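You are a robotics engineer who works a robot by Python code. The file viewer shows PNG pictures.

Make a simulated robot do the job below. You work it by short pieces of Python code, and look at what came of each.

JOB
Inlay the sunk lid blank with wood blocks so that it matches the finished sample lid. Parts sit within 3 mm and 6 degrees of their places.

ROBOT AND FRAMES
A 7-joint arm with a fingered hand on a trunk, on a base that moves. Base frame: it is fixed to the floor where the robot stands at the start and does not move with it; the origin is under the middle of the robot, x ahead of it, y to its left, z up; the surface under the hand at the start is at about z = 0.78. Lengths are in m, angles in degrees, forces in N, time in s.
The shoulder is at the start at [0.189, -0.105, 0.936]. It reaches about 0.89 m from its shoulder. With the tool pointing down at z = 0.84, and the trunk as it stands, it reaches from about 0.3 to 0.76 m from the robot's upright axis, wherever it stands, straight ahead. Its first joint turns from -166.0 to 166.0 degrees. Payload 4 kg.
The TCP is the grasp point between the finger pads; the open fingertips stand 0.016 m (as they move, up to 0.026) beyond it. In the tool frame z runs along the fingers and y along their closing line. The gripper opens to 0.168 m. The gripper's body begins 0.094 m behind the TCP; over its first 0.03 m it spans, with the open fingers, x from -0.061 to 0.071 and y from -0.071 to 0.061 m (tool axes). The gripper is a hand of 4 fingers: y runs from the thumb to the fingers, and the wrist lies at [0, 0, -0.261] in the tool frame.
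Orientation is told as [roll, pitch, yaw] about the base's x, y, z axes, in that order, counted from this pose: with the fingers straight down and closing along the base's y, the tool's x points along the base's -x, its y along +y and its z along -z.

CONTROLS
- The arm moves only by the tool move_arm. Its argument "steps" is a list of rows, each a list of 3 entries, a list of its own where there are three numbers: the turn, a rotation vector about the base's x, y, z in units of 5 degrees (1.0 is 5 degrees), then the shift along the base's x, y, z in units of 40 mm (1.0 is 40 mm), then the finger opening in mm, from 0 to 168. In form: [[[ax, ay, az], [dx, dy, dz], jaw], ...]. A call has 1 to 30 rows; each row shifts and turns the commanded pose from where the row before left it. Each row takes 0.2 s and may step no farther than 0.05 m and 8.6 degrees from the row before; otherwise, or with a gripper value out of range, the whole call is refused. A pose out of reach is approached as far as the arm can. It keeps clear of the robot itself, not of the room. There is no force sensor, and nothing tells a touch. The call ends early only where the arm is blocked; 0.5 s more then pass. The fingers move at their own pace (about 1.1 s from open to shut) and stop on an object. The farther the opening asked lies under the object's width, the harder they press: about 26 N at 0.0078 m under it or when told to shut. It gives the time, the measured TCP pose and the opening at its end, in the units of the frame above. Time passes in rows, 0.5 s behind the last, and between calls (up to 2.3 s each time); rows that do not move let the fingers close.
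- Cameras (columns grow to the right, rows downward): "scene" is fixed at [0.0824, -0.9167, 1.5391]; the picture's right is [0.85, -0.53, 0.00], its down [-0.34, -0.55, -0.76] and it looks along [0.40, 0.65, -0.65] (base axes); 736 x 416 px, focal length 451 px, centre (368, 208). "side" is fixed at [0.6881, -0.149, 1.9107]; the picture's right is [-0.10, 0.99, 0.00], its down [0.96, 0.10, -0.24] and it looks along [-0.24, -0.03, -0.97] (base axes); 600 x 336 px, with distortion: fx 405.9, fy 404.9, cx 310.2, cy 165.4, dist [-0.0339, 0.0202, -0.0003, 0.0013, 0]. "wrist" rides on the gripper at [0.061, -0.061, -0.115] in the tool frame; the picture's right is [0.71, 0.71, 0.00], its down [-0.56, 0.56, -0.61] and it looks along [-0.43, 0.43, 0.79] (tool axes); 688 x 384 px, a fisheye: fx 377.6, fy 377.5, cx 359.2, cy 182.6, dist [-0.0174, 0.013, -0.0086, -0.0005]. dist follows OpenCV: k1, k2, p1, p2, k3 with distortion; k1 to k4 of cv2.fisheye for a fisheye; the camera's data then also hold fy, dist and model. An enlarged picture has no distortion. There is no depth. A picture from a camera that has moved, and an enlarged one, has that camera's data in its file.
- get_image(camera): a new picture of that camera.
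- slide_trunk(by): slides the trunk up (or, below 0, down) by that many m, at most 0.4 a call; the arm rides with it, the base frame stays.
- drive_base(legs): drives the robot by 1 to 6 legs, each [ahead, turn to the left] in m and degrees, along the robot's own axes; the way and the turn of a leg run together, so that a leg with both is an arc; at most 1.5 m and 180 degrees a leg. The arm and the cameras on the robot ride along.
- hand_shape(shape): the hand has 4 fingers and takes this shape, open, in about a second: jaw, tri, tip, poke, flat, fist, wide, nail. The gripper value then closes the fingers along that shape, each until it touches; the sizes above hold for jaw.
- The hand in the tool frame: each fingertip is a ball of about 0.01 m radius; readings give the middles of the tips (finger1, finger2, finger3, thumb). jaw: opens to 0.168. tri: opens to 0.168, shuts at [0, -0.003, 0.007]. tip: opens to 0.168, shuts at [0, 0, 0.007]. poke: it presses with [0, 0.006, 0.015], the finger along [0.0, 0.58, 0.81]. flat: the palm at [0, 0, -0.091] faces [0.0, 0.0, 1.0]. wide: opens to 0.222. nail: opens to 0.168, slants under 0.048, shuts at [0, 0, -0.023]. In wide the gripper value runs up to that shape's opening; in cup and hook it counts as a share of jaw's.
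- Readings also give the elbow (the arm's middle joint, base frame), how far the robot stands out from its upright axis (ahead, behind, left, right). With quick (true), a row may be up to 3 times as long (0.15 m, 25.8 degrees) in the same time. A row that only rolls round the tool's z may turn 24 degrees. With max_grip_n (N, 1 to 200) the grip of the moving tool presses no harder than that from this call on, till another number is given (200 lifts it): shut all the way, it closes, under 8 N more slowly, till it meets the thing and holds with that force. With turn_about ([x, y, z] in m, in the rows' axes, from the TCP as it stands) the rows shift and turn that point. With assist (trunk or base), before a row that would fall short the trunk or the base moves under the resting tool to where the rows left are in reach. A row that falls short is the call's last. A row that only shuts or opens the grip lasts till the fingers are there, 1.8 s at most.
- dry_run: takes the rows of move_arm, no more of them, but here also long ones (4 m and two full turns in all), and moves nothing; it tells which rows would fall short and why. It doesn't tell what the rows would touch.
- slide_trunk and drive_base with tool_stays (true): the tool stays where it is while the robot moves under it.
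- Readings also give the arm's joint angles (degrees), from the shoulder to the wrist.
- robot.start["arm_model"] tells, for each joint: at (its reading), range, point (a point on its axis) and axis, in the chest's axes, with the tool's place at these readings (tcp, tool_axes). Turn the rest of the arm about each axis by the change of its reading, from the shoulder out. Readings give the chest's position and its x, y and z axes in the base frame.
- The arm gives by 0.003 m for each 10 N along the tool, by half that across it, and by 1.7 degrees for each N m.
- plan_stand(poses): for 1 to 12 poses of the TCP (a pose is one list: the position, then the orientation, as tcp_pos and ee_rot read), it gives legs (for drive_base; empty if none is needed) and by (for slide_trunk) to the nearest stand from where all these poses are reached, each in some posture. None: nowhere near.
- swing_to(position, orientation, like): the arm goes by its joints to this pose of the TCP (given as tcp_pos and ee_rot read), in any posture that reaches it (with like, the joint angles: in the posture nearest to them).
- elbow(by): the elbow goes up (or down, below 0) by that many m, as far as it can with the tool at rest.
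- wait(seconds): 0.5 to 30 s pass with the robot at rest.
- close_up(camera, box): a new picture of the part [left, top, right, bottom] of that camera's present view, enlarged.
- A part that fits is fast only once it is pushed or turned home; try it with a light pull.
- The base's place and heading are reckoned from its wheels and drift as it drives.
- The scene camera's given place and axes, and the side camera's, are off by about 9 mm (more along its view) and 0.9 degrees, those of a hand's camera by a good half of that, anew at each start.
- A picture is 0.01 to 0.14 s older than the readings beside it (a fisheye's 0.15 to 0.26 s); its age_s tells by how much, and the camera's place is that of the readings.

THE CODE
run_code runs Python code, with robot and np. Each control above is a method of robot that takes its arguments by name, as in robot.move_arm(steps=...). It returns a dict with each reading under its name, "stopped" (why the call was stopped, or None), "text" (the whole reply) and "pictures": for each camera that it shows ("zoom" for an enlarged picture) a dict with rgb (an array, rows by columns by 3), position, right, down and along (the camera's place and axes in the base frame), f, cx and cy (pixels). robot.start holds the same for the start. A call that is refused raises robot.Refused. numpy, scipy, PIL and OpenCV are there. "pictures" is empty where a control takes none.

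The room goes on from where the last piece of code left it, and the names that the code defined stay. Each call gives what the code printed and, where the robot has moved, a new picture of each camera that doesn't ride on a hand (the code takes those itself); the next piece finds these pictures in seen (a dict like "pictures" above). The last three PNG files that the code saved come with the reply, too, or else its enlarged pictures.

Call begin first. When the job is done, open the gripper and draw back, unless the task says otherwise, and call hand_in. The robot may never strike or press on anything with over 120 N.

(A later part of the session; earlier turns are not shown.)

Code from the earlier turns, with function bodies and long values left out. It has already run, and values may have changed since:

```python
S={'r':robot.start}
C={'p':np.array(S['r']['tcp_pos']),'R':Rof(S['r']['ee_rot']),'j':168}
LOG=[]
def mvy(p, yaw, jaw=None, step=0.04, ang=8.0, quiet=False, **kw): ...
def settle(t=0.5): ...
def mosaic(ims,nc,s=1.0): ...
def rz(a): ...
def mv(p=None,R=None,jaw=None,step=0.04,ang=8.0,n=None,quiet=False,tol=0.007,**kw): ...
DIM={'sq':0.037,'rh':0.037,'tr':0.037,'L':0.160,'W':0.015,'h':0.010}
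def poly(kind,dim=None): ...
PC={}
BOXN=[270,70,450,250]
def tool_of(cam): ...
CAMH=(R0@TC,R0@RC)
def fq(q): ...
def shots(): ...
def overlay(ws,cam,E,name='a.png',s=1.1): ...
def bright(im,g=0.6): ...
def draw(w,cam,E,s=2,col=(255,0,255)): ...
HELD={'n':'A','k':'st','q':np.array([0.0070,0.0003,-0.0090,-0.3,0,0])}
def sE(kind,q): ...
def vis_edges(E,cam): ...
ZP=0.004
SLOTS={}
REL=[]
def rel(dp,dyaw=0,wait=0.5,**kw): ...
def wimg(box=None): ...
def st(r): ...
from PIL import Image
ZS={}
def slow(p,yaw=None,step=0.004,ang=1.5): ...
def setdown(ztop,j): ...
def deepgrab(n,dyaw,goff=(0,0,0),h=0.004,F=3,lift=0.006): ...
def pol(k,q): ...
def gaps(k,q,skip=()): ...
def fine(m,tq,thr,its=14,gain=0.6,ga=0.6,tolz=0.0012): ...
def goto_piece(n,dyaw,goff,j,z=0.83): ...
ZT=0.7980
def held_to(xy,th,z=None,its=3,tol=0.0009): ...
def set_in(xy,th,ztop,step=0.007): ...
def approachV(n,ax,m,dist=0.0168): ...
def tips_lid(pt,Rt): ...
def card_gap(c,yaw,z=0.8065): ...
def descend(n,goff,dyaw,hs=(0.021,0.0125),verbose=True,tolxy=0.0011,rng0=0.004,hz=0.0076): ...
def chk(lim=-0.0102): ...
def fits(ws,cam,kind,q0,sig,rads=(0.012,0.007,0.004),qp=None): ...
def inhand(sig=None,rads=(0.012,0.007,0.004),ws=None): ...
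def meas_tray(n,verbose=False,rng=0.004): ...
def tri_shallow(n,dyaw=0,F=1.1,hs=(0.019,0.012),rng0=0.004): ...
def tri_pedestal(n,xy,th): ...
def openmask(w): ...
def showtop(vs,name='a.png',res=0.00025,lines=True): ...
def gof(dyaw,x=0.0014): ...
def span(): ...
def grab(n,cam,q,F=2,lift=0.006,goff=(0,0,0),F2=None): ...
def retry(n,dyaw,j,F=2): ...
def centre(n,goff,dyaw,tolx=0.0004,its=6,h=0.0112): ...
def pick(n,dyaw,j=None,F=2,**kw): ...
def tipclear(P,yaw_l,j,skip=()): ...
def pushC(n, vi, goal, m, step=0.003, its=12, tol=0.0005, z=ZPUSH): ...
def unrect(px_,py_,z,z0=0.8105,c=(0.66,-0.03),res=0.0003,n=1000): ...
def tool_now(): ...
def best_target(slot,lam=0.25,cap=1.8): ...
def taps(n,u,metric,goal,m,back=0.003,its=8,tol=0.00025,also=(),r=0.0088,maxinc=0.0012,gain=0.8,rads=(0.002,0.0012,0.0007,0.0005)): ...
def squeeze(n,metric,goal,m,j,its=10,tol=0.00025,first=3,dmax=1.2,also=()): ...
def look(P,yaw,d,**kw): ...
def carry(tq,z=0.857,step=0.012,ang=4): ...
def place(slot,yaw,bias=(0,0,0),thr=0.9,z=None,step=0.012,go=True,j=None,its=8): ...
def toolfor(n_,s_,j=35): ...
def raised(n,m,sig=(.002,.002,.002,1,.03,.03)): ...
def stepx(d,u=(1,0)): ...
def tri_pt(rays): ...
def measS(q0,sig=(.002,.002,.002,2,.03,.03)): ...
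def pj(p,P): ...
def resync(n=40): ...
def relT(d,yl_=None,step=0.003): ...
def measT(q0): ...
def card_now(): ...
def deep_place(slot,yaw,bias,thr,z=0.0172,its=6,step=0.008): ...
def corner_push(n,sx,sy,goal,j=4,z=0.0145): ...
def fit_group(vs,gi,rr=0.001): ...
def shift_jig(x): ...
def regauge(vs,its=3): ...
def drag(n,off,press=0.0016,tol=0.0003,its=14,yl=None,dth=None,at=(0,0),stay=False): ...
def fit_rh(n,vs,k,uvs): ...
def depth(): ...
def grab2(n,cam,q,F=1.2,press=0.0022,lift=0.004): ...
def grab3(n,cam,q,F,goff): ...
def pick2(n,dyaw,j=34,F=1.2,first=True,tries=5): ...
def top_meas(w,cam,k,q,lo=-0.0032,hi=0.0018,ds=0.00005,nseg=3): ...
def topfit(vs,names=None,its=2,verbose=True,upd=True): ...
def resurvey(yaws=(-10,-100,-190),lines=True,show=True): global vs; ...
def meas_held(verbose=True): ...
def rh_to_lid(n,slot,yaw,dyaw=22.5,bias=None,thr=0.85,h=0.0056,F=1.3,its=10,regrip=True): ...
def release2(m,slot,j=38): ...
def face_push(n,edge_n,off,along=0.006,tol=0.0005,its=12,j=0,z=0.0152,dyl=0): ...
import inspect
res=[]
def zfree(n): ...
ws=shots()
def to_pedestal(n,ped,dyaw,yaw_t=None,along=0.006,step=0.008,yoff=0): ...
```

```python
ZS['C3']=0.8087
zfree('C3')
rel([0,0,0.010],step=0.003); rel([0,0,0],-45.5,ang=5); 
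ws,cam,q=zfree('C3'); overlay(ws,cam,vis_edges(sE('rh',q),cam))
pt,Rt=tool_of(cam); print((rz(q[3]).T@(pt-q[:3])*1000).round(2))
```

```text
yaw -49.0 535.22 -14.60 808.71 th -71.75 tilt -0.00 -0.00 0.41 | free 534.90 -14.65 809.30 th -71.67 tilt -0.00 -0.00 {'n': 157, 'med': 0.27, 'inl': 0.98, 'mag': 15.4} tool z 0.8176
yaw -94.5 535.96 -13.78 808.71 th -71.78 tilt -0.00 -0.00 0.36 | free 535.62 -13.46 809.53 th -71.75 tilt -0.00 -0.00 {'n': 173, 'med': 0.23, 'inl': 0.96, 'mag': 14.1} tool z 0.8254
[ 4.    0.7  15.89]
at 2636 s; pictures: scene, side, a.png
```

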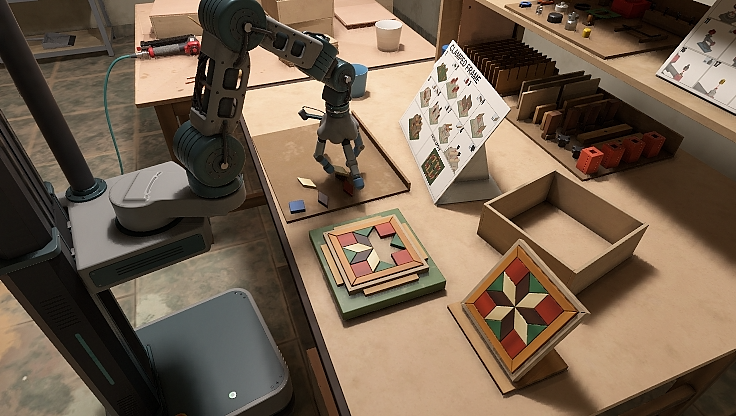

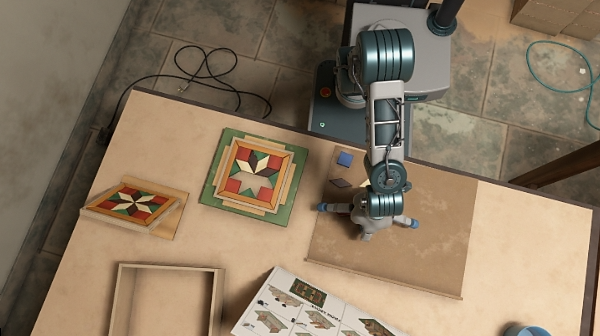

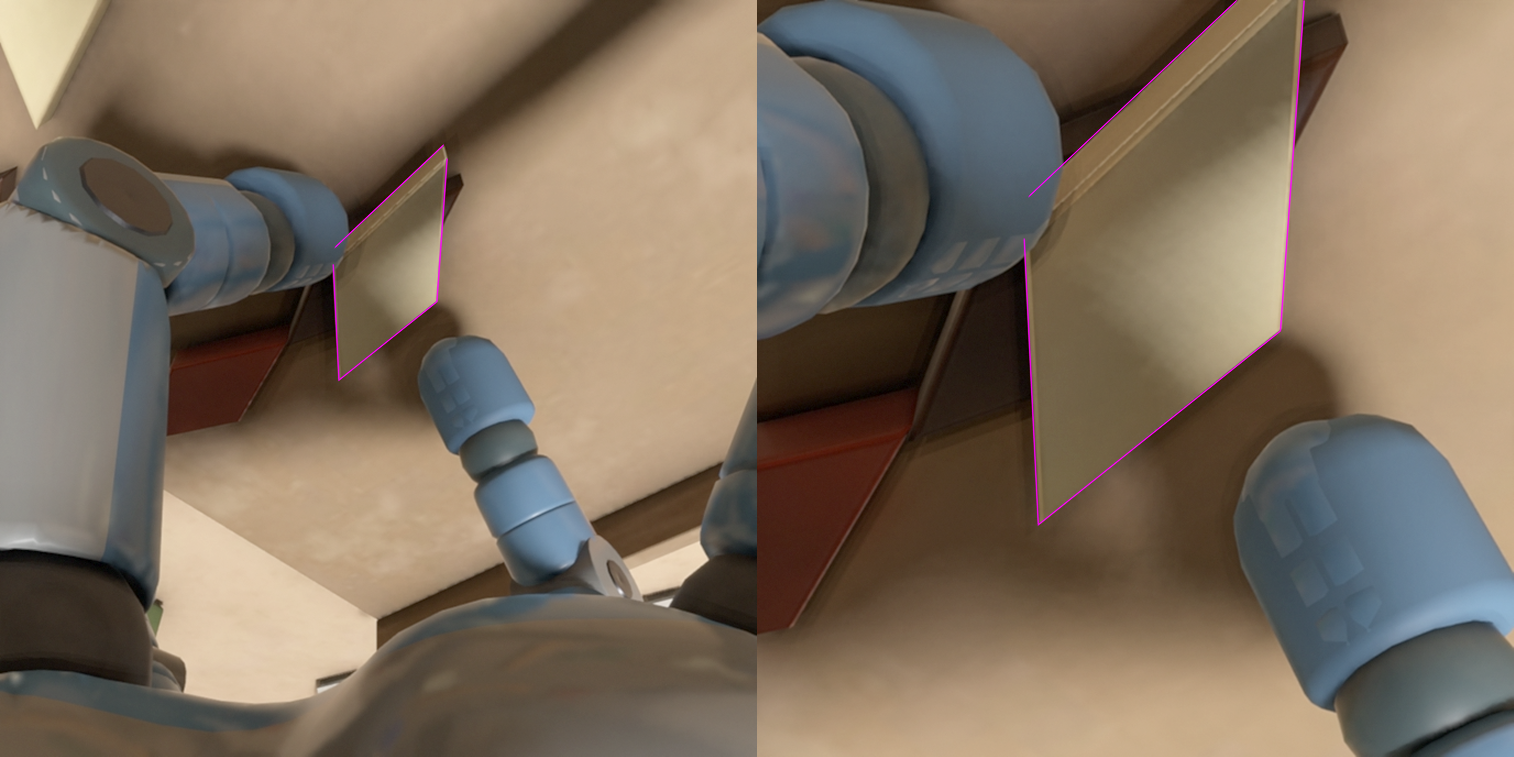

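```python
def mingap(slot,b,skip=()):
    k,s=SLOTS[slot][:2]; return gaps(k,np.array([s[0]+b[0]/1000,s[1]+b[1]/1000,ZP,s[2]+b[2],0,0]),skip)[:4]
for b in [(0.05,-0.33,1.18),(0.05,-1.5,0.3),(0.1,-2.5,0),(0.1,-2.5,0.5),(0.1,-4,0)]: print(b,mingap('c0',b))
PC['C3'][1]=np.array([0.53596,-0.01378,-71.78])
g=gof(-22.5,0.0016)
ws,cam,q,pt,Rt,info=meas_tray('C3',rng=0.0018)
rel((q[:3]+rz(q[3])@g+[0,0,0.012]-pt)*[0.8,0.8,1],step=0.002)
deepgrab('C3',-22.5,goff=g,h=0.0056,F=1.3,lift=0.006)
```

```text
(0.05, -0.33, 1.18) [(1.39, 'S3'), (1.51, 'C4'), (1.51, 'D4'), (1.7, 'T1')]
(0.05, -1.5, 0.3) [(1.02, 'C4'), (1.22, 'C2'), (1.46, 'S3'), (1.59, 'D4')]
(0.1, -2.5, 0) [(0.91, 'C4'), (1.11, 'C2'), (1.43, 'S3'), (1.57, 'D4')]
(0.1, -2.5, 0.5) [(1.17, 'C4'), (1.37, 'C2'), (1.41, 'S3'), (1.62, 'D4')]
(0.1, -4, 0) [(0.91, 'C4'), (1.11, 'C2'), (1.43, 'S3'), (1.57, 'D4')]
 tool in piece [-0.49  0.33 13.42] 0.12 {'n': 181, 'med': 0.51, 'inl': 0.72, 'mag': 14.1}
 tool in piece [-0.52 -0.6   7.01] 0.14 {'n': 181, 'med': 0.54, 'inl': 0.72, 'mag': 15.7}
 tool in piece [-0.36 -0.41  5.08] 0.19 {'n': 180, 'med': 0.39, 'inl': 0.83, 'mag': 15.7}
 shut t 2641.6 w 20.3 f2 22.8 6.5 th -19.2 6.8 f1 122.0 -10.5 f3 -122.5 -11.4 z 0.8134
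    -1.76 0.30 -3.98 th 22.81 tilt -0.99 0.29 {'n': 150, 'med': 0.26, 'inl': 0.98, 'mag': 15.6}
   t 2643.0 w 20.3 f2 22.8 6.5 th -19.2 6.8 f1 122.0 -10.5 f3 -122.5 -11.4 z 0.8187 -1.69 0.39 -4.06 th 22.85 tilt -1.45 0.54 150 0.98
at 2643 s; pictures: scene, side, a.png
```

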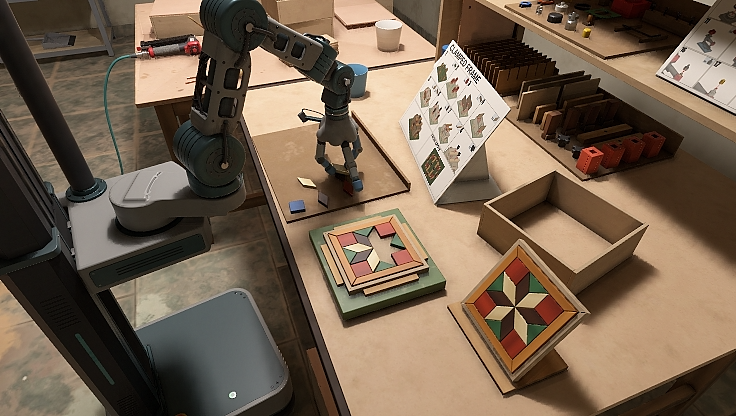

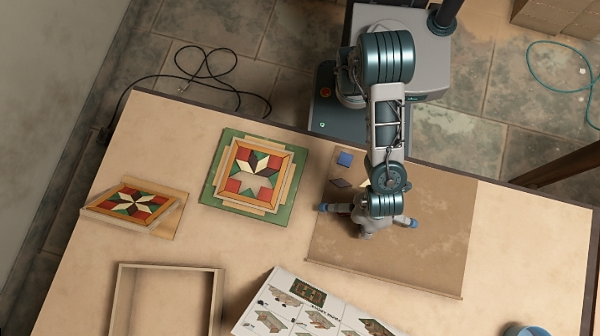

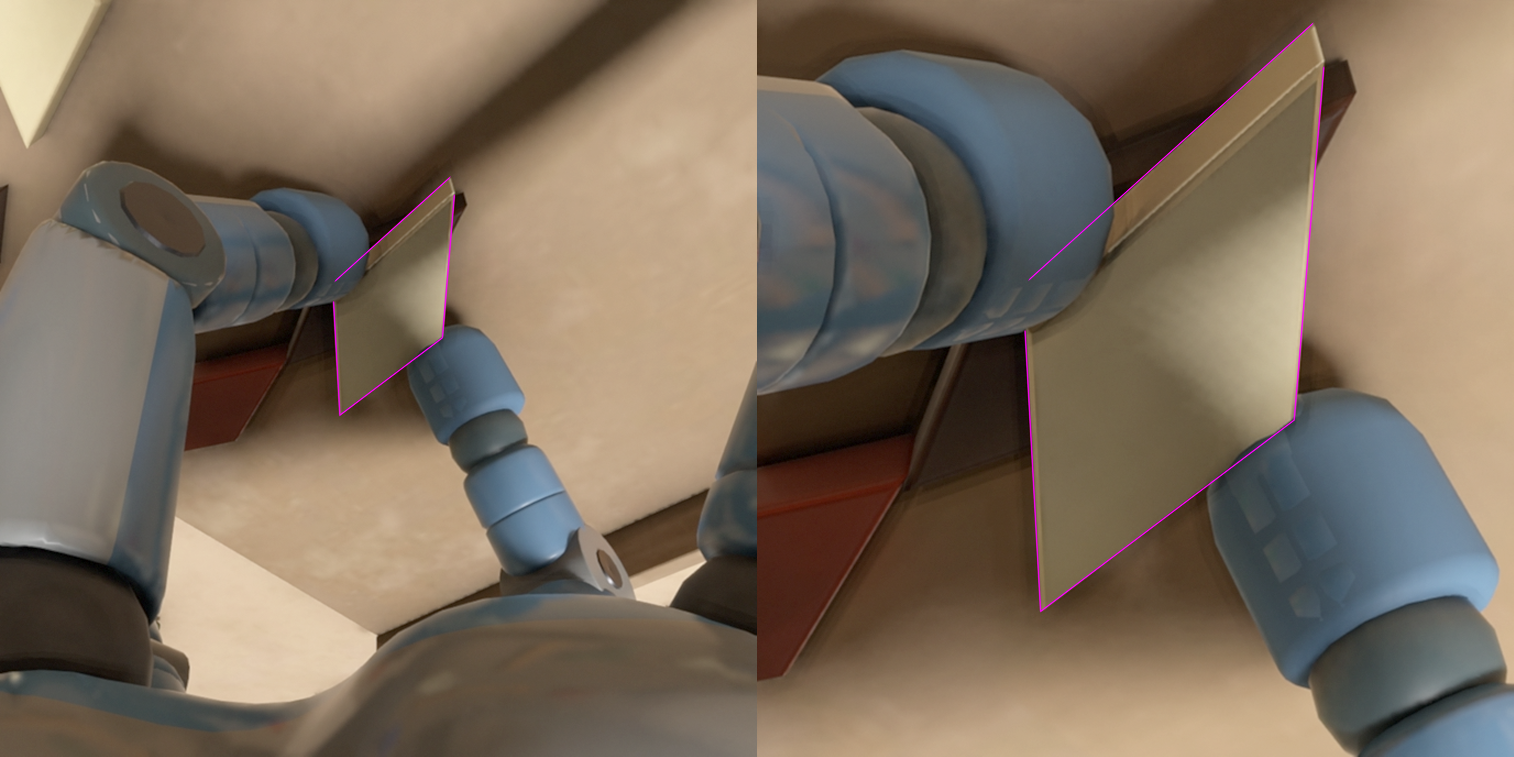

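```python
slow([C['p'][0],C['p'][1],0.826],step=0.002); slow([0.585,0.03,0.826],step=0.008)
ws=shots()
for i in range(4): ws,qh,info=inhand(ws=ws); HELD['q']=qh
print('ref',fq(qh),info); HELD['ref']=qh.copy()
m,ok=rh_to_lid('C3','c0',-144.8,dyaw=-22.5,bias=(0.1,-1.1,0.8),thr=1.0,regrip=False)
```

```text
t 2644.6 w 20.3 f2 22.8 6.5 th -19.2 6.8 f1 122.0 -10.5 f3 -122.5 -11.4 z 0.8253 -1.69 0.38 -4.06 th 22.93 tilt -1.40 0.70 150 0.91
   t 2647.3 w 20.3 f2 22.8 6.5 th -19.2 6.8 f1 122.0 -10.5 f3 -122.5 -11.4 z 0.8234 -1.00 0.90 -5.31 th 23.08 tilt -0.33 0.52 149 0.87
ref -1.24 0.65 -5.25 th 23.07 tilt 1.86 0.94 {'n': 147, 'med': 0.25, 'inl': 0.86, 'mag': 9.5}
   t 2653.0 w 20.3 f2 22.8 6.5 th -19.2 6.8 f1 122.0 -10.5 f3 -122.5 -11.4 z 0.8563 -1.79 0.30 -4.19 th 22.75 tilt 1.38 1.62 150 0.97
yaw -144.5 t 2660.6 w 20.3 f2 22.8 6.5 th -19.2 6.8 f1 122.0 -10.5 f3 -122.5 -11.4 z 0.8541
 lid 13.60 33.59 22.72 th -112.47 tilt -0.71 -2.46 | hand -1.54 0.67 -5.17 22.6 139 0.87 0.33
 lid 12.44 31.37 21.25 th -111.63 tilt -0.42 -2.22 | hand -1.57 0.66 -5.20 22.5 141 0.88 0.38
 lid 13.01 32.29 19.77 th -111.68 tilt -0.54 -2.24 | hand -1.55 0.67 -5.17 22.5 146 0.85 0.33
    gaps [(0.75, 'C4'), (0.97, 'C2'), (0.98, 'D4'), (1.52, 'T1'), (1.98, 'S3'), (2.17, 'B'), (2.86, 'D3')]
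 lid 13.84 31.79 19.46 th -111.84 tilt -0.59 -2.20 | hand -1.50 0.62 -5.16 22.4 144 0.81 0.34
    gaps [(1.17, 'S3'), (1.48, 'C4'), (1.69, 'C2'), (1.82, 'D4'), (2.55, 'T1'), (2.71, 'B'), (3.58, 'D3')]
True {'n': 634, 'med': 0.49, 'inl': 0.65, 'dx': array([-0.5 ,  1.31,  2.07, -0.32,  0.85,  2.77])}
at 2665 s; pictures: scene, side, a.png
```

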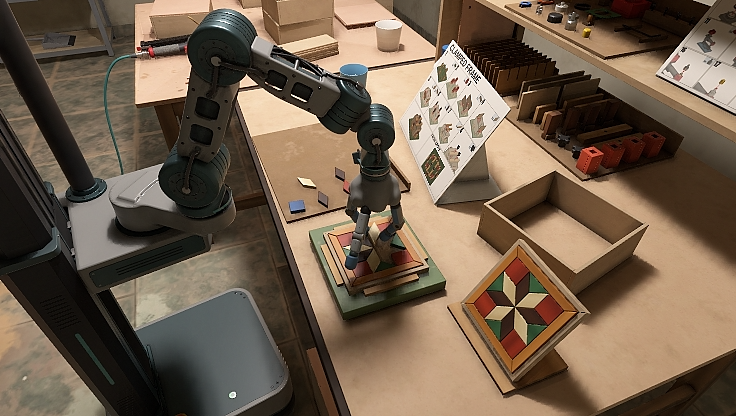

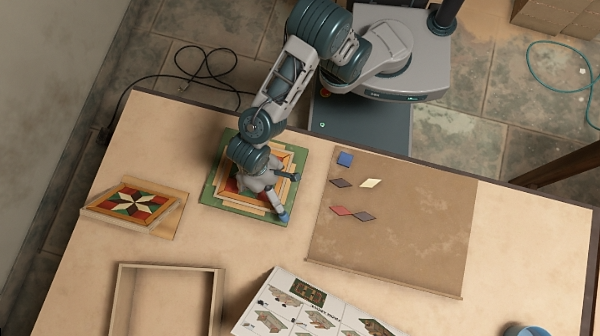

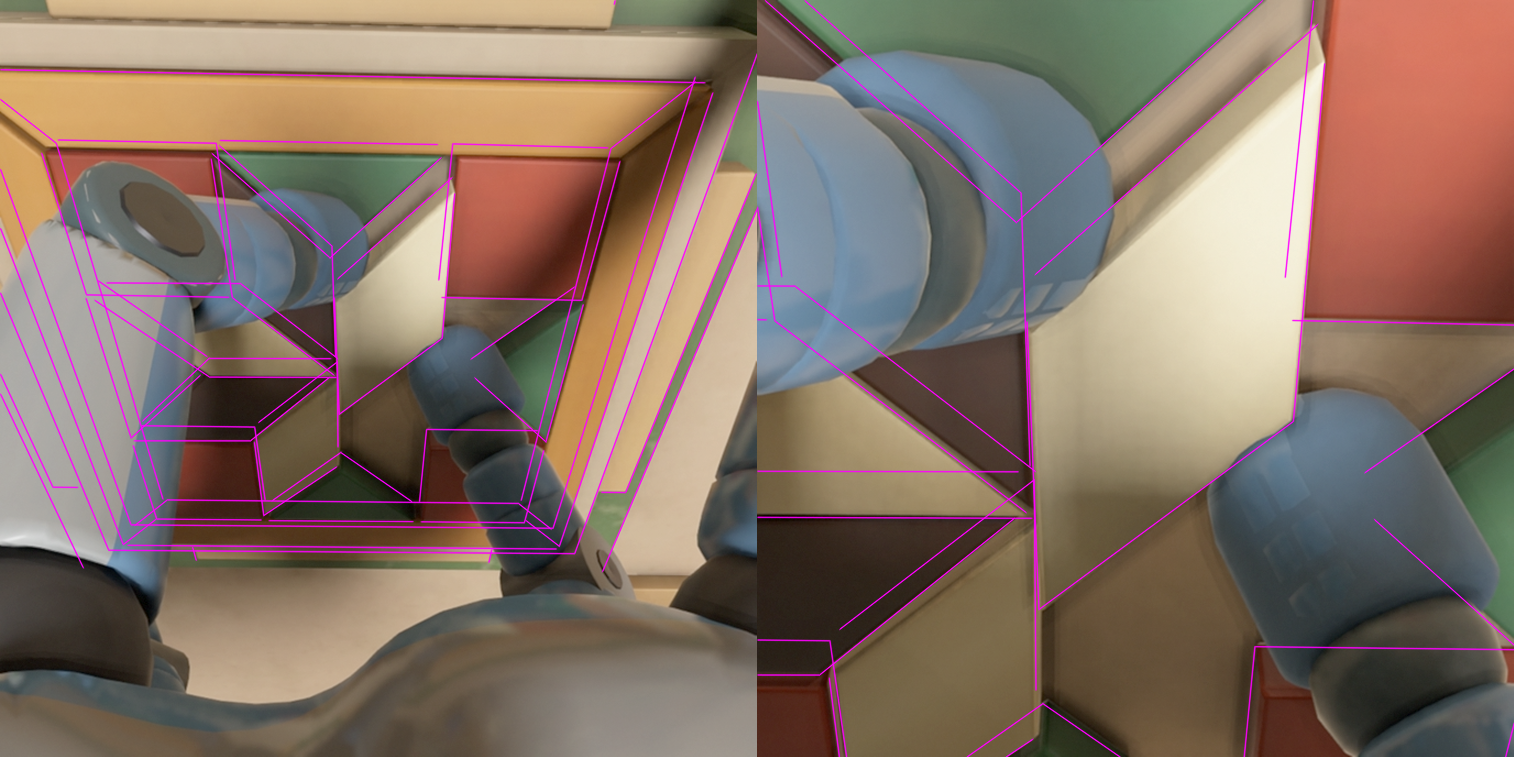

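```python
for n,k,qh,dh,da in REL: print(n,k,(qh[:3]*1000).round(2),round(qh[3],1),dh.round(2),round(da,2))
print(S['r']['fingertips'],S['r']['gripper_width'])
print(DIM, poly('rh'))
print([ (round(r['time_s']),round(r['gripper_width']*1000,1),round(r['fingertips'][1][1]*1000,1),round(r['fingertips'][3][1]*1000,1)) for p,R,r in LOG][::3])
```

```text
S1 sq [ 0.02  2.17 -8.83] 91.4 [  0.93   0.39 -12.46] -0.79
D4 rh [ 1.65  0.14 -9.8 ] 157.4 [ -0.5   -0.92 -12.  ] -2.15
Ds st [ 0.75  0.86 -4.5 ] 0.1 [ -0.05   2.02 -11.07] 0.73
T2 tr [ 1.2  -3.81 -4.7 ] -0.7 [-1.54 -0.5  -5.2 ] -0.28
T3 tr [-1.54 -3.45 -4.2 ] 1.3 [-0.53 -0.19 -5.02] -0.03
C4 rh [-1.24 -0.13 -8.42] -22.3 [  0.37  -0.31 -11.17] 1.11
S3 sq [-0.92  0.23 -4.42] 90.1 [  0.02  -0.43 -14.17] -0.05
S4 sq [-1.39 -0.73 -4.75] -0.3 [ -0.08   0.6  -15.22] -0.3
T4 tr [-2.03  4.52 -4.24] -181.3 [ -0.22  -0.51 -15.47] -2.34
D3 rh [-1.47  0.69 -6.6 ] -22.8 [  3.69  -1.93 -15.49] 0.21
[[0.122, -0.0002, -0.0105], [0.001, 0.0228, 0.0065], [-0.1225, 0.0001, -0.0114], [0.0, -0.0192, 0.0068]] 0.0203
{'sq': 0.03725, 'rh': 0.03684, 'tr': 0.03654, 'L': 0.1602, 'W': 0.01515, 'h': 0.009} [[ 0.03403572  0.        ]
 [ 0.          0.01409806]
 [-0.03403572  0.        ]
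 [ 0.         -0.01409806]]
[(2592, 33.9, 27.5, -25.8), (2598, 33.9, 27.5, -25.8), (2610, 33.9, 27.5, -25.8), (2613, 33.9, 27.5, -25.8), (2616, 17.0, 20.5, -20.4), (2624, 22.8, 21.1, -21.2), (2631, 31.9, 27.1, -26.2), (2637, 31.9, 27.1, -26.2), (2641, 20.4, 22.8, -19.2), (2647, 20.3, 22.8, -19.2), (2661, 20.3, 22.8, -19.2), (2664, 20.3, 22.8, -19.2)]
at 2665 s; pictures: none, as the robot has not moved
```

```python
w0=wimg(BOXN)
mv(jaw=21,n=1,quiet=True); settle(); print(st(S['r']))
m=meas_held(); print(gaps('rh',m[2]))
w1=m[0][1]
Image.fromarray(np.hstack([w0['rgb'],w1['rgb']])).save('a.png')
```

```text
t 2666.4 w 21.4 f2 23.3 7.5 th -20.2 7.9 f1 122.0 -10.5 f3 -122.5 -11.4 z 0.8466
 lid 13.93 31.86 19.48 th -111.99 tilt -0.58 -2.22 | hand -1.61 0.62 -5.17 22.3 151 0.83 0.42
[(1.08, 'S3'), (1.5, 'C4'), (1.71, 'C2'), (1.93, 'D4'), (2.65, 'T1'), (2.67, 'B'), (3.6, 'D3')]
at 2666 s; pictures: scene, side, a.png
```

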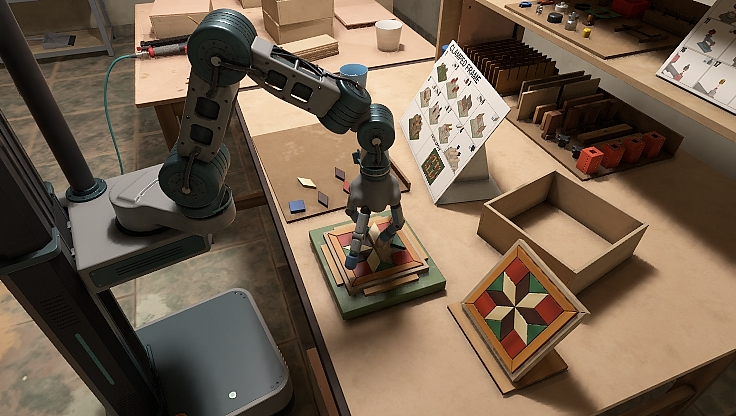

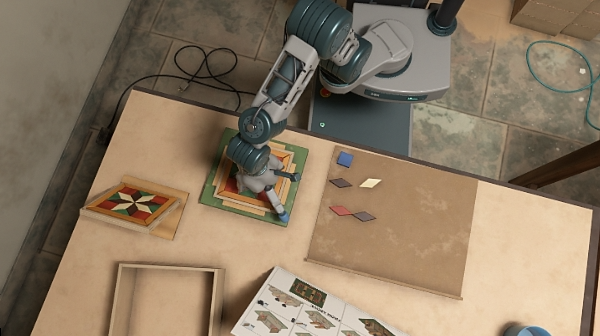

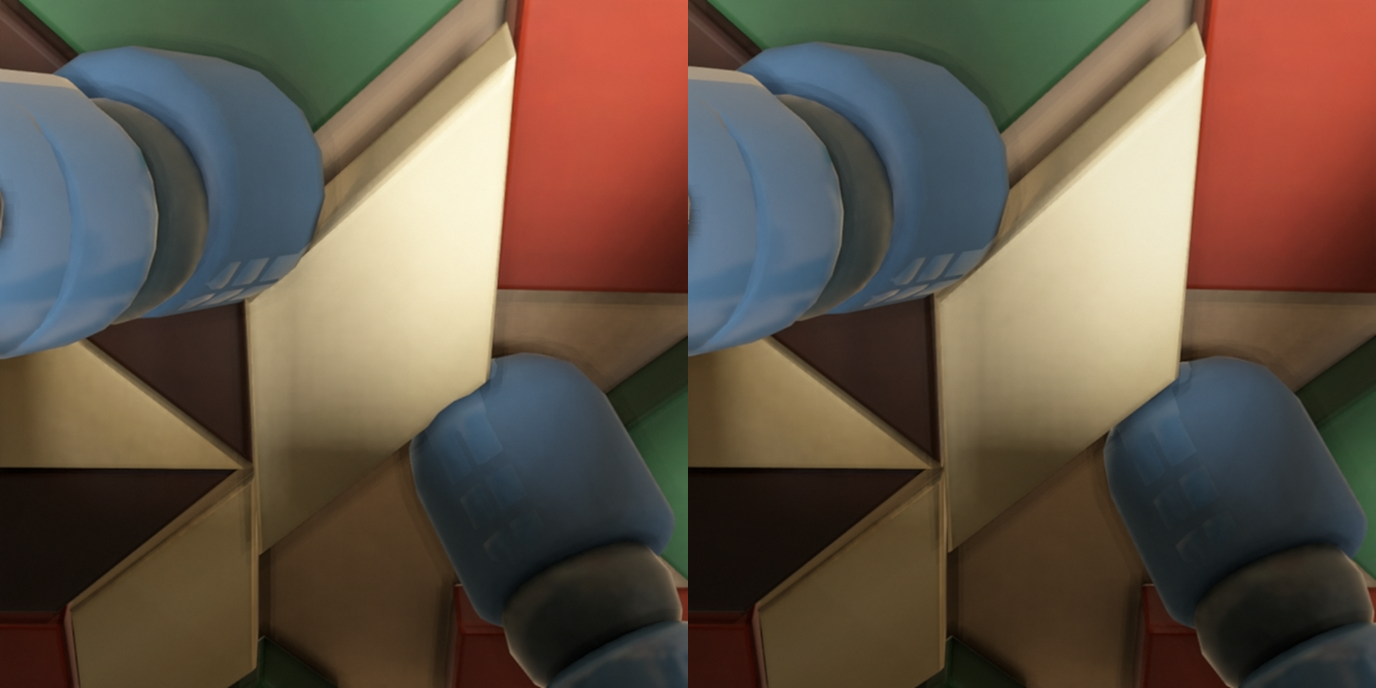

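```python
s=SLOTS['c0'][1]; tq=[s[0]-0.00005,s[1]-0.0011,0.0191,-112.5+0.8]
m,ok=fine(m,tq,1.28,its=6,gain=0.7)
print(ok,fq(m[2]))
if ok: ws2,cam2=release2(m,'c0',j=30)
```

```text
gaps [(1.08, 'S3'), (1.5, 'C4'), (1.71, 'C2'), (1.93, 'D4'), (2.65, 'T1'), (2.67, 'B'), (3.6, 'D3')]
 lid 13.84 31.97 19.47 th -111.91 tilt -0.57 -2.23 | hand -1.64 0.48 -5.19 22.3 157 0.86 0.3
    gaps [(1.18, 'S3'), (1.44, 'C4'), (1.65, 'C2'), (1.83, 'D4'), (2.46, 'T1'), (2.53, 'B'), (3.55, 'D3')]
 lid 12.90 31.09 20.21 th -111.38 tilt -0.40 -2.15 | hand -1.55 0.33 -5.16 22.2 149 0.83 0.29
    gaps [(0.77, 'C4'), (0.83, 'D4'), (0.99, 'C2'), (2.1, 'S3'), (2.13, 'T1'), (2.88, 'D3'), (3.31, 'B')]
 lid 13.70 31.42 19.03 th -111.80 tilt -0.43 -2.12 | hand -1.42 1.04 -5.14 22.4 153 0.63 0.47
    gaps [(1.32, 'S3'), (1.36, 'C4'), (1.57, 'C2'), (1.67, 'D4'), (2.69, 'T1'), (3.06, 'B'), (3.46, 'D3')]
True 13.70 31.42 19.03 th -111.80 tilt -0.43 -2.12
C3  off -0.54 -0.16 (0.56)  0.89 deg | inset -0.17 n 20 edges 4 med 0.05 | vs edge fit -0.71 1.07
 release shift in hand axes -0.18 -1.25, 0.19 deg [(0.76, 'C4'), (0.94, 'D4'), (0.98, 'C2'), (1.32, 'T1'), (1.95, 'B'), (2.0, 'S3'), (2.86, 'D3')]
at 2671 s; pictures: scene, side, a.png, b.png
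```

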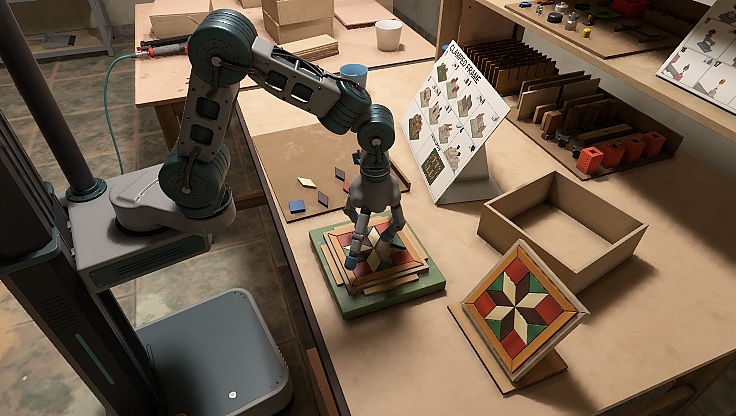

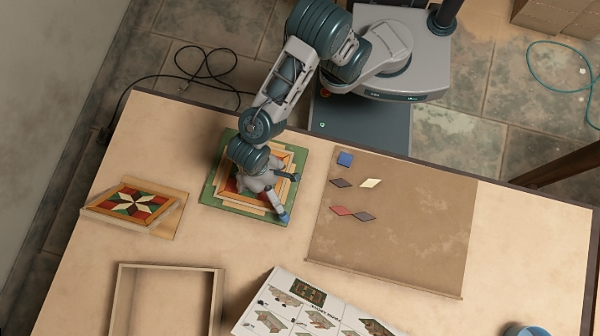

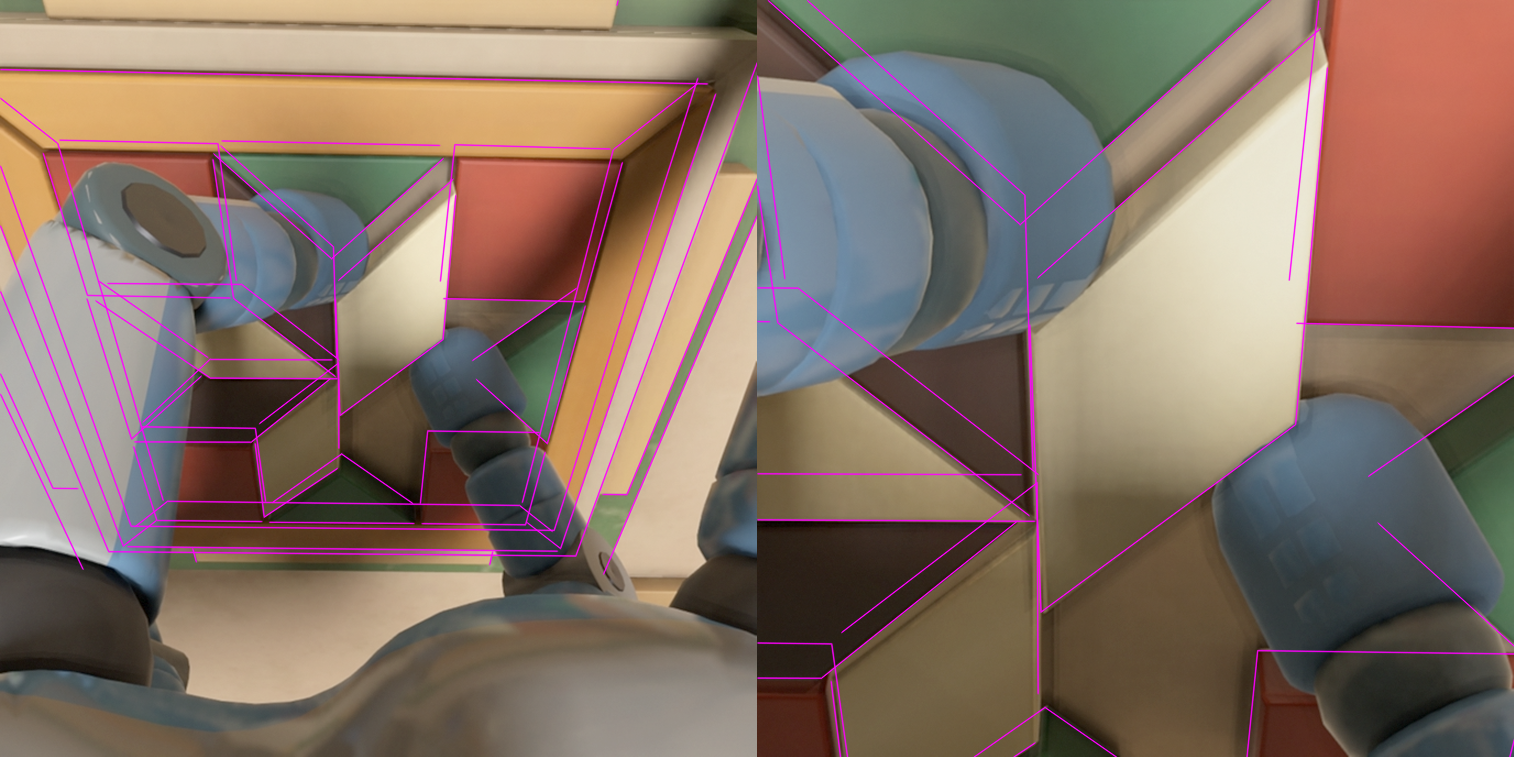

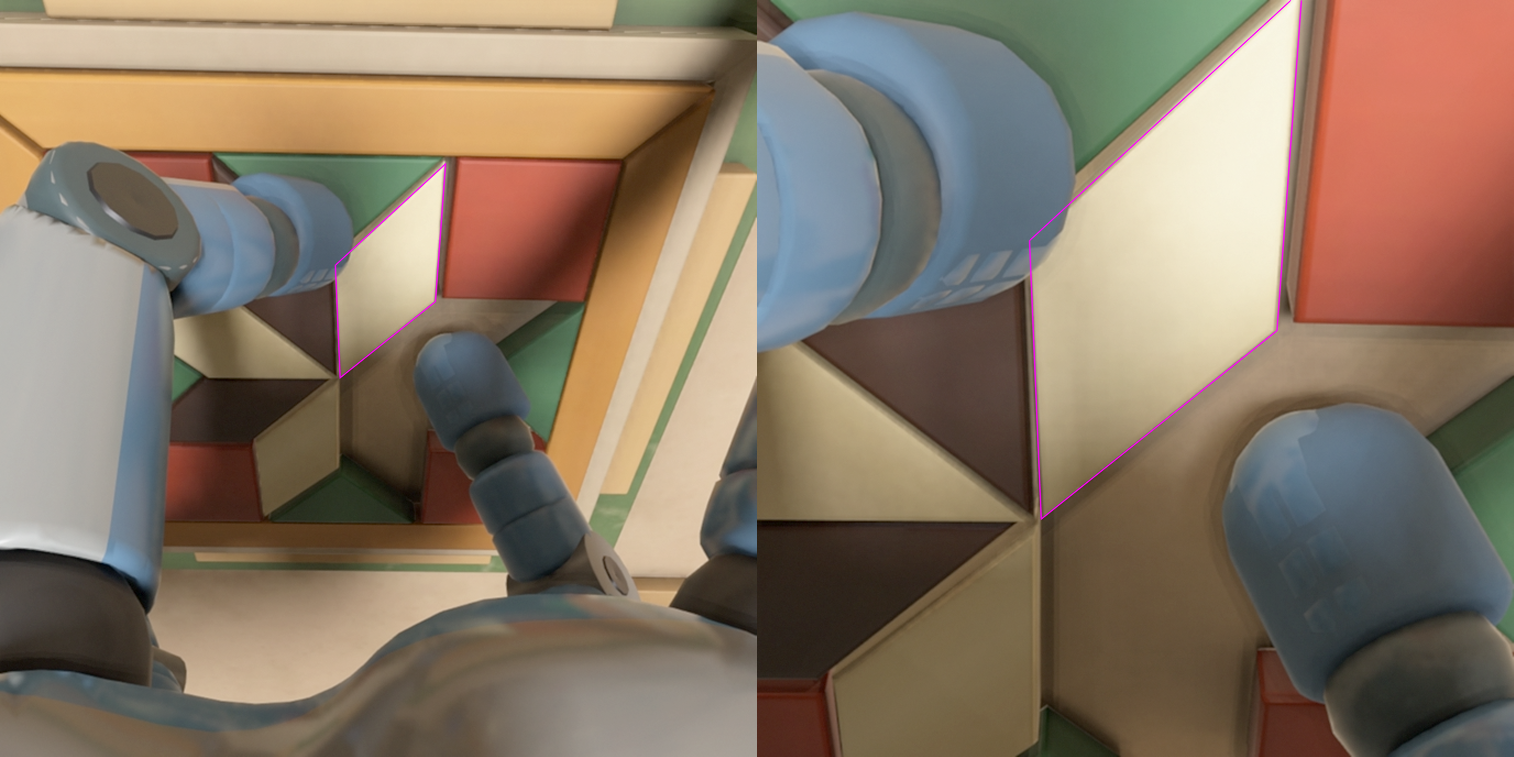

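```python
REL.append(('C3','rh',np.array([-1.42e-3,1.04e-3,-5.14e-3,22.4,0,0]),np.array([-0.18,-1.25,-15]),0.19))
face_push('C3',(1,-1),(-1.05,0.55),along=0.009,tol=0.0004)
```

```text
yaw -45.0 [(10.6, 'C3'), (10.8, 'C3'), (12.3, 'S3'), (17.5, 'C4')]
at [25.32  7.48 14.88] {'n': 595, 'med': 0.49, 'inl': 0.66, 'dx': array([-0.93,  0.02,  1.07, -1.55,  0.4 ,  0.65])}
C3  off -0.74  1.31 (1.50) -0.14 deg | inset -0.24 n 13 edges 3 med 0.08 | vs edge fit -0.20 1.46
[(0.65, 'D4'), (0.68, 'T1'), (0.72, 'B'), (1.41, 'C4'), (2.09, 'D3'), (2.21, 'C2'), (2.28, 'S3')]
at 2683 s; pictures: scene, side, a.png
```

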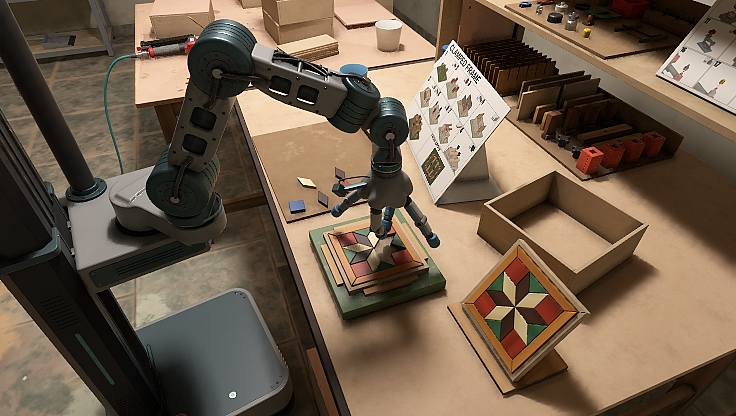

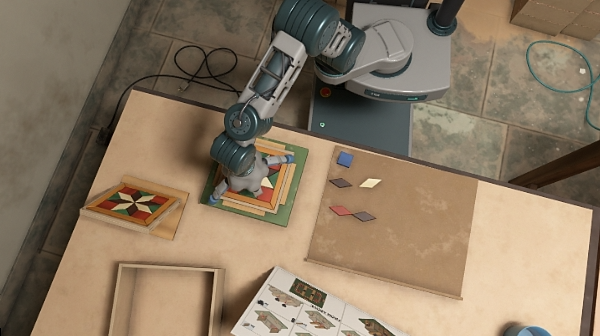

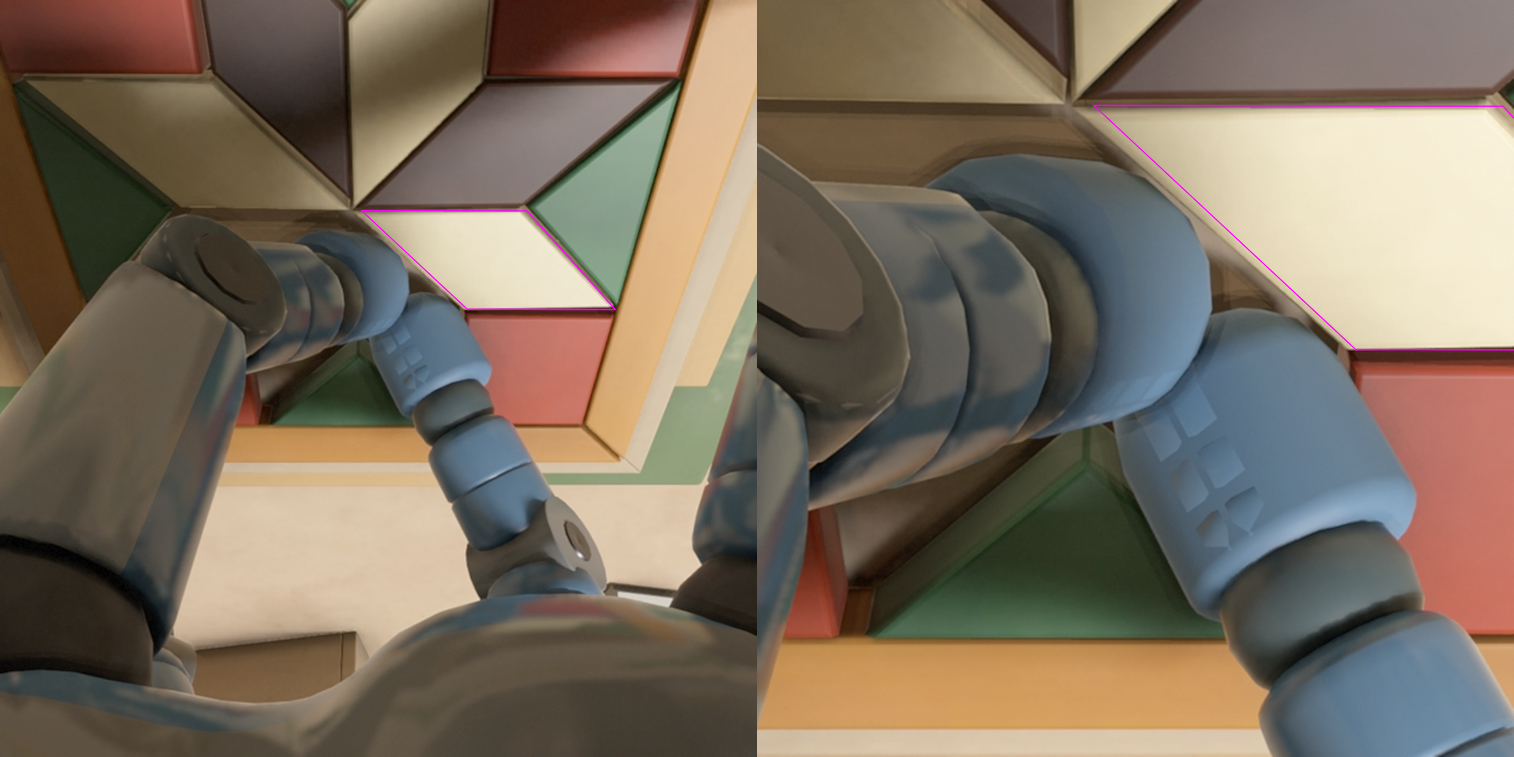

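```python
resurvey()
for s_ in ['d0','d3','c3']: best_target(s_)
```

```text
A   top -0.13 -0.67 (0.69) -0.10 | edge -0.15 -0.76 (0.77) -0.15
B   top  0.39  0.54 (0.67) -0.11 | edge  0.36  0.35 (0.50) -0.09
S1  top -0.22  0.11 (0.24) -0.28 | edge -0.38  0.01 (0.38) -0.08
T1  top -1.23  0.69 (1.41) -0.22 | edge -0.72  0.49 (0.88)  0.09
D4  top -0.50  0.20 (0.54)  0.62 | edge  0.16 -0.55 (0.58)  0.73
Ds  top  0.76 -0.64 (0.99) -0.02 | edge  0.71 -0.47 (0.85) -0.10
T2  top  0.08 -1.37 (1.37)  0.08 | edge -0.24 -1.09 (1.12)  0.11
T3  top -0.69  0.85 (1.10)  0.02 | edge -0.97  0.76 (1.23)  0.37
S2  top -0.92 -0.71 (1.16)  0.06 | edge -1.06 -1.01 (1.47) -0.16
C4  top  0.78 -0.29 (0.83)  0.77 | edge  0.62 -0.16 (0.64)  0.35
Cs  top  0.63  0.13 (0.64) -0.09 | edge  0.52  0.29 (0.60) -0.13
S3  top  0.72  0.78 (1.07) -0.40 | edge  0.51  0.50 (0.71) -0.52
S4  top  1.01 -1.15 (1.53)  0.05 | edge  1.05 -1.22 (1.61) -0.15
T4  top  1.20  1.04 (1.59) -0.17 | edge  1.09  0.99 (1.47) -0.32
D3  top -0.78  0.90 (1.19)  1.16 | edge -1.00  0.61 (1.17)  0.60
C2  top -0.43  0.49 (0.65) -1.10 | edge -0.53  0.56 (0.77) -1.08
C3  top -0.70 -0.09 (0.71)  0.84 | edge -0.48  0.22 (0.53)  1.32
d0 ('dark',) bias [-0.42 -0.24  0.88] [(1.12, 'T4'), (1.22, 'C3'), (1.26, 'S3'), (1.36, 'C2'), (1.55, 'C4'), (1.9, 'D4'), (2.88, 'Cs'), (3.03, 'D3')]
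d3 ('dark',) bias [ 0.36  0.32 -1.09] [(1.61, 'S4'), (1.77, 'T2'), (1.79, 'D4'), (1.84, 'C2'), (1.85, 'C3'), (1.86, 'C4'), (2.29, 'Ds'), (3.78, 'D3')]
c3 ('cream',) bias [ 0.26 -0.36  0.52] [(1.74, 'C2'), (1.74, 'C4'), (1.77, 'Cs'), (1.77, 'S4'), (2.18, 'C3'), (2.21, 'T4'), (2.34, 'D4'), (3.93, 'D3')]
at 2693 s; pictures: scene, side, a.png
```

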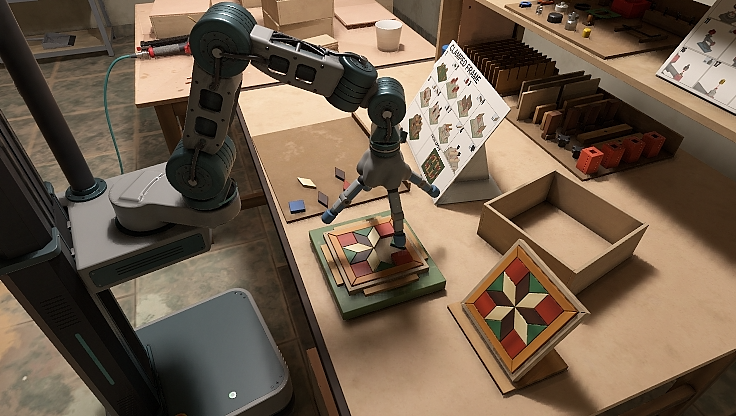

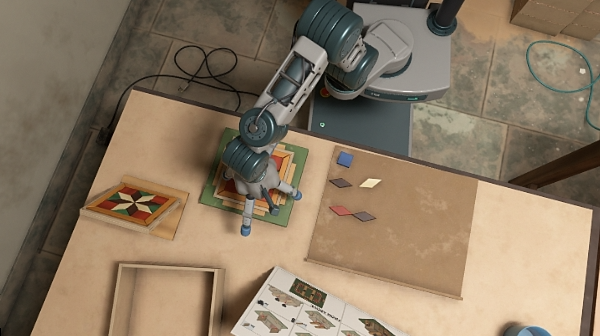

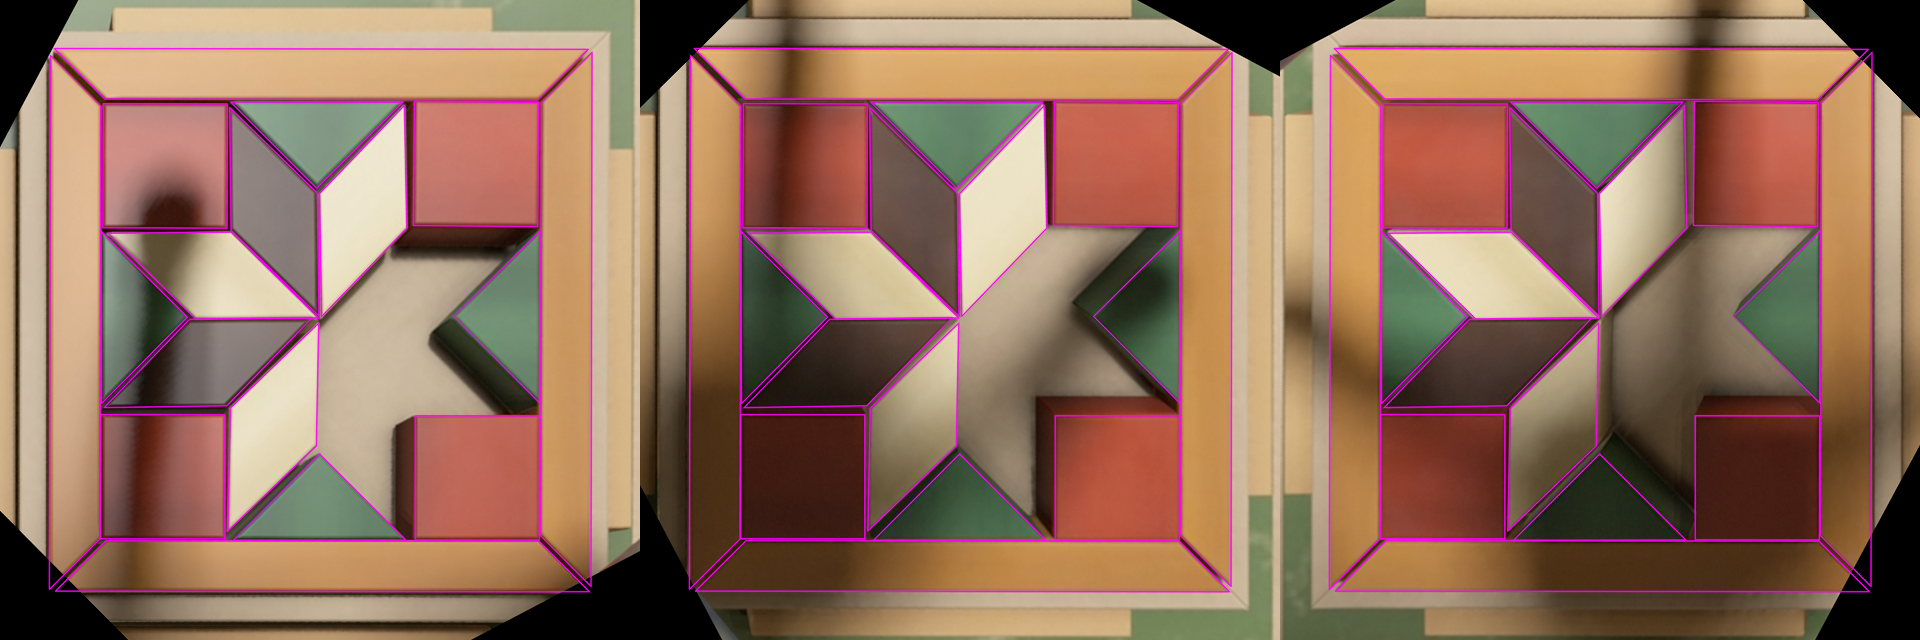

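```python
src=inspect.getsource(face_push).replace("dyl=0):","dyl=0,delta=None):").replace("topfit([(w,cam) for w in ws],[n]); need=","topfit([(w,cam) for w in ws],[n],its=3)\n    if delta is not None: goal=PL[n][1][:2]-nr*delta/1000\n    need=")
exec(src,globals())
face_push('C3',(1,-1),(0,0),along=0.009,tol=0.0003,delta=0.95)
```

```text
yaw -45.0 [(10.5, 'C3'), (10.9, 'C3'), (12.1, 'S3'), (17.4, 'D4')]
at [24.85  8.65 15.77] {'n': 619, 'med': 0.43, 'inl': 0.67, 'dx': array([-0.74, -1.09,  0.88, -0.46, -1.72,  0.79])}
C3  off -0.71  1.42 (1.59) -0.17 deg | inset -0.27 n 12 edges 3 med 0.08 | vs edge fit -0.12 1.36
[23.2 11.  15. ] C3  off -0.89  1.12 (1.43) -0.41 deg | inset -0.33 n 9 edges 3 med 0.04 | vs edge fit -0.18 -0.31
[22.5 11.  16.3] C3  off -1.20  1.45 (1.88) -0.18 deg | inset -0.30 n 11 edges 3 med 0.06 | vs edge fit -0.31 0.33
[22.8 11.5 15. ] C3  off -1.24  1.65 (2.06) -0.91 deg | inset -0.32 n 9 edges 3 med 0.04 | vs edge fit -0.03 0.20
[22.8 11.5 15. ] C3  off -1.22  1.37 (1.83) -0.77 deg | inset -0.29 n 9 edges 3 med 0.03 | vs edge fit 0.02 -0.28
[23.  11.7 15.6] C3  off -1.25  1.41 (1.89) -1.00 deg | inset -0.33 n 11 edges 3 med 0.03 | vs edge fit -0.02 0.02
[22.5 11.7 14.7] C3  off -1.23  1.67 (2.07) -0.90 deg | inset -0.26 n 10 edges 3 med 0.11 | vs edge fit 0.21 0.08
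[22.5 12.9 15.5] C3  off -2.02  2.27 (3.04) -1.13 deg | inset -0.29 n 11 edges 3 med 0.11 | vs edge fit -0.39 0.19
[(-1.81, 'D4'), (-1.02, 'T1'), (0.03, 'B'), (1.02, 'C4'), (2.99, 'D3'), (3.17, 'S3')]
at 2715 s; pictures: scene, side, a.png
```

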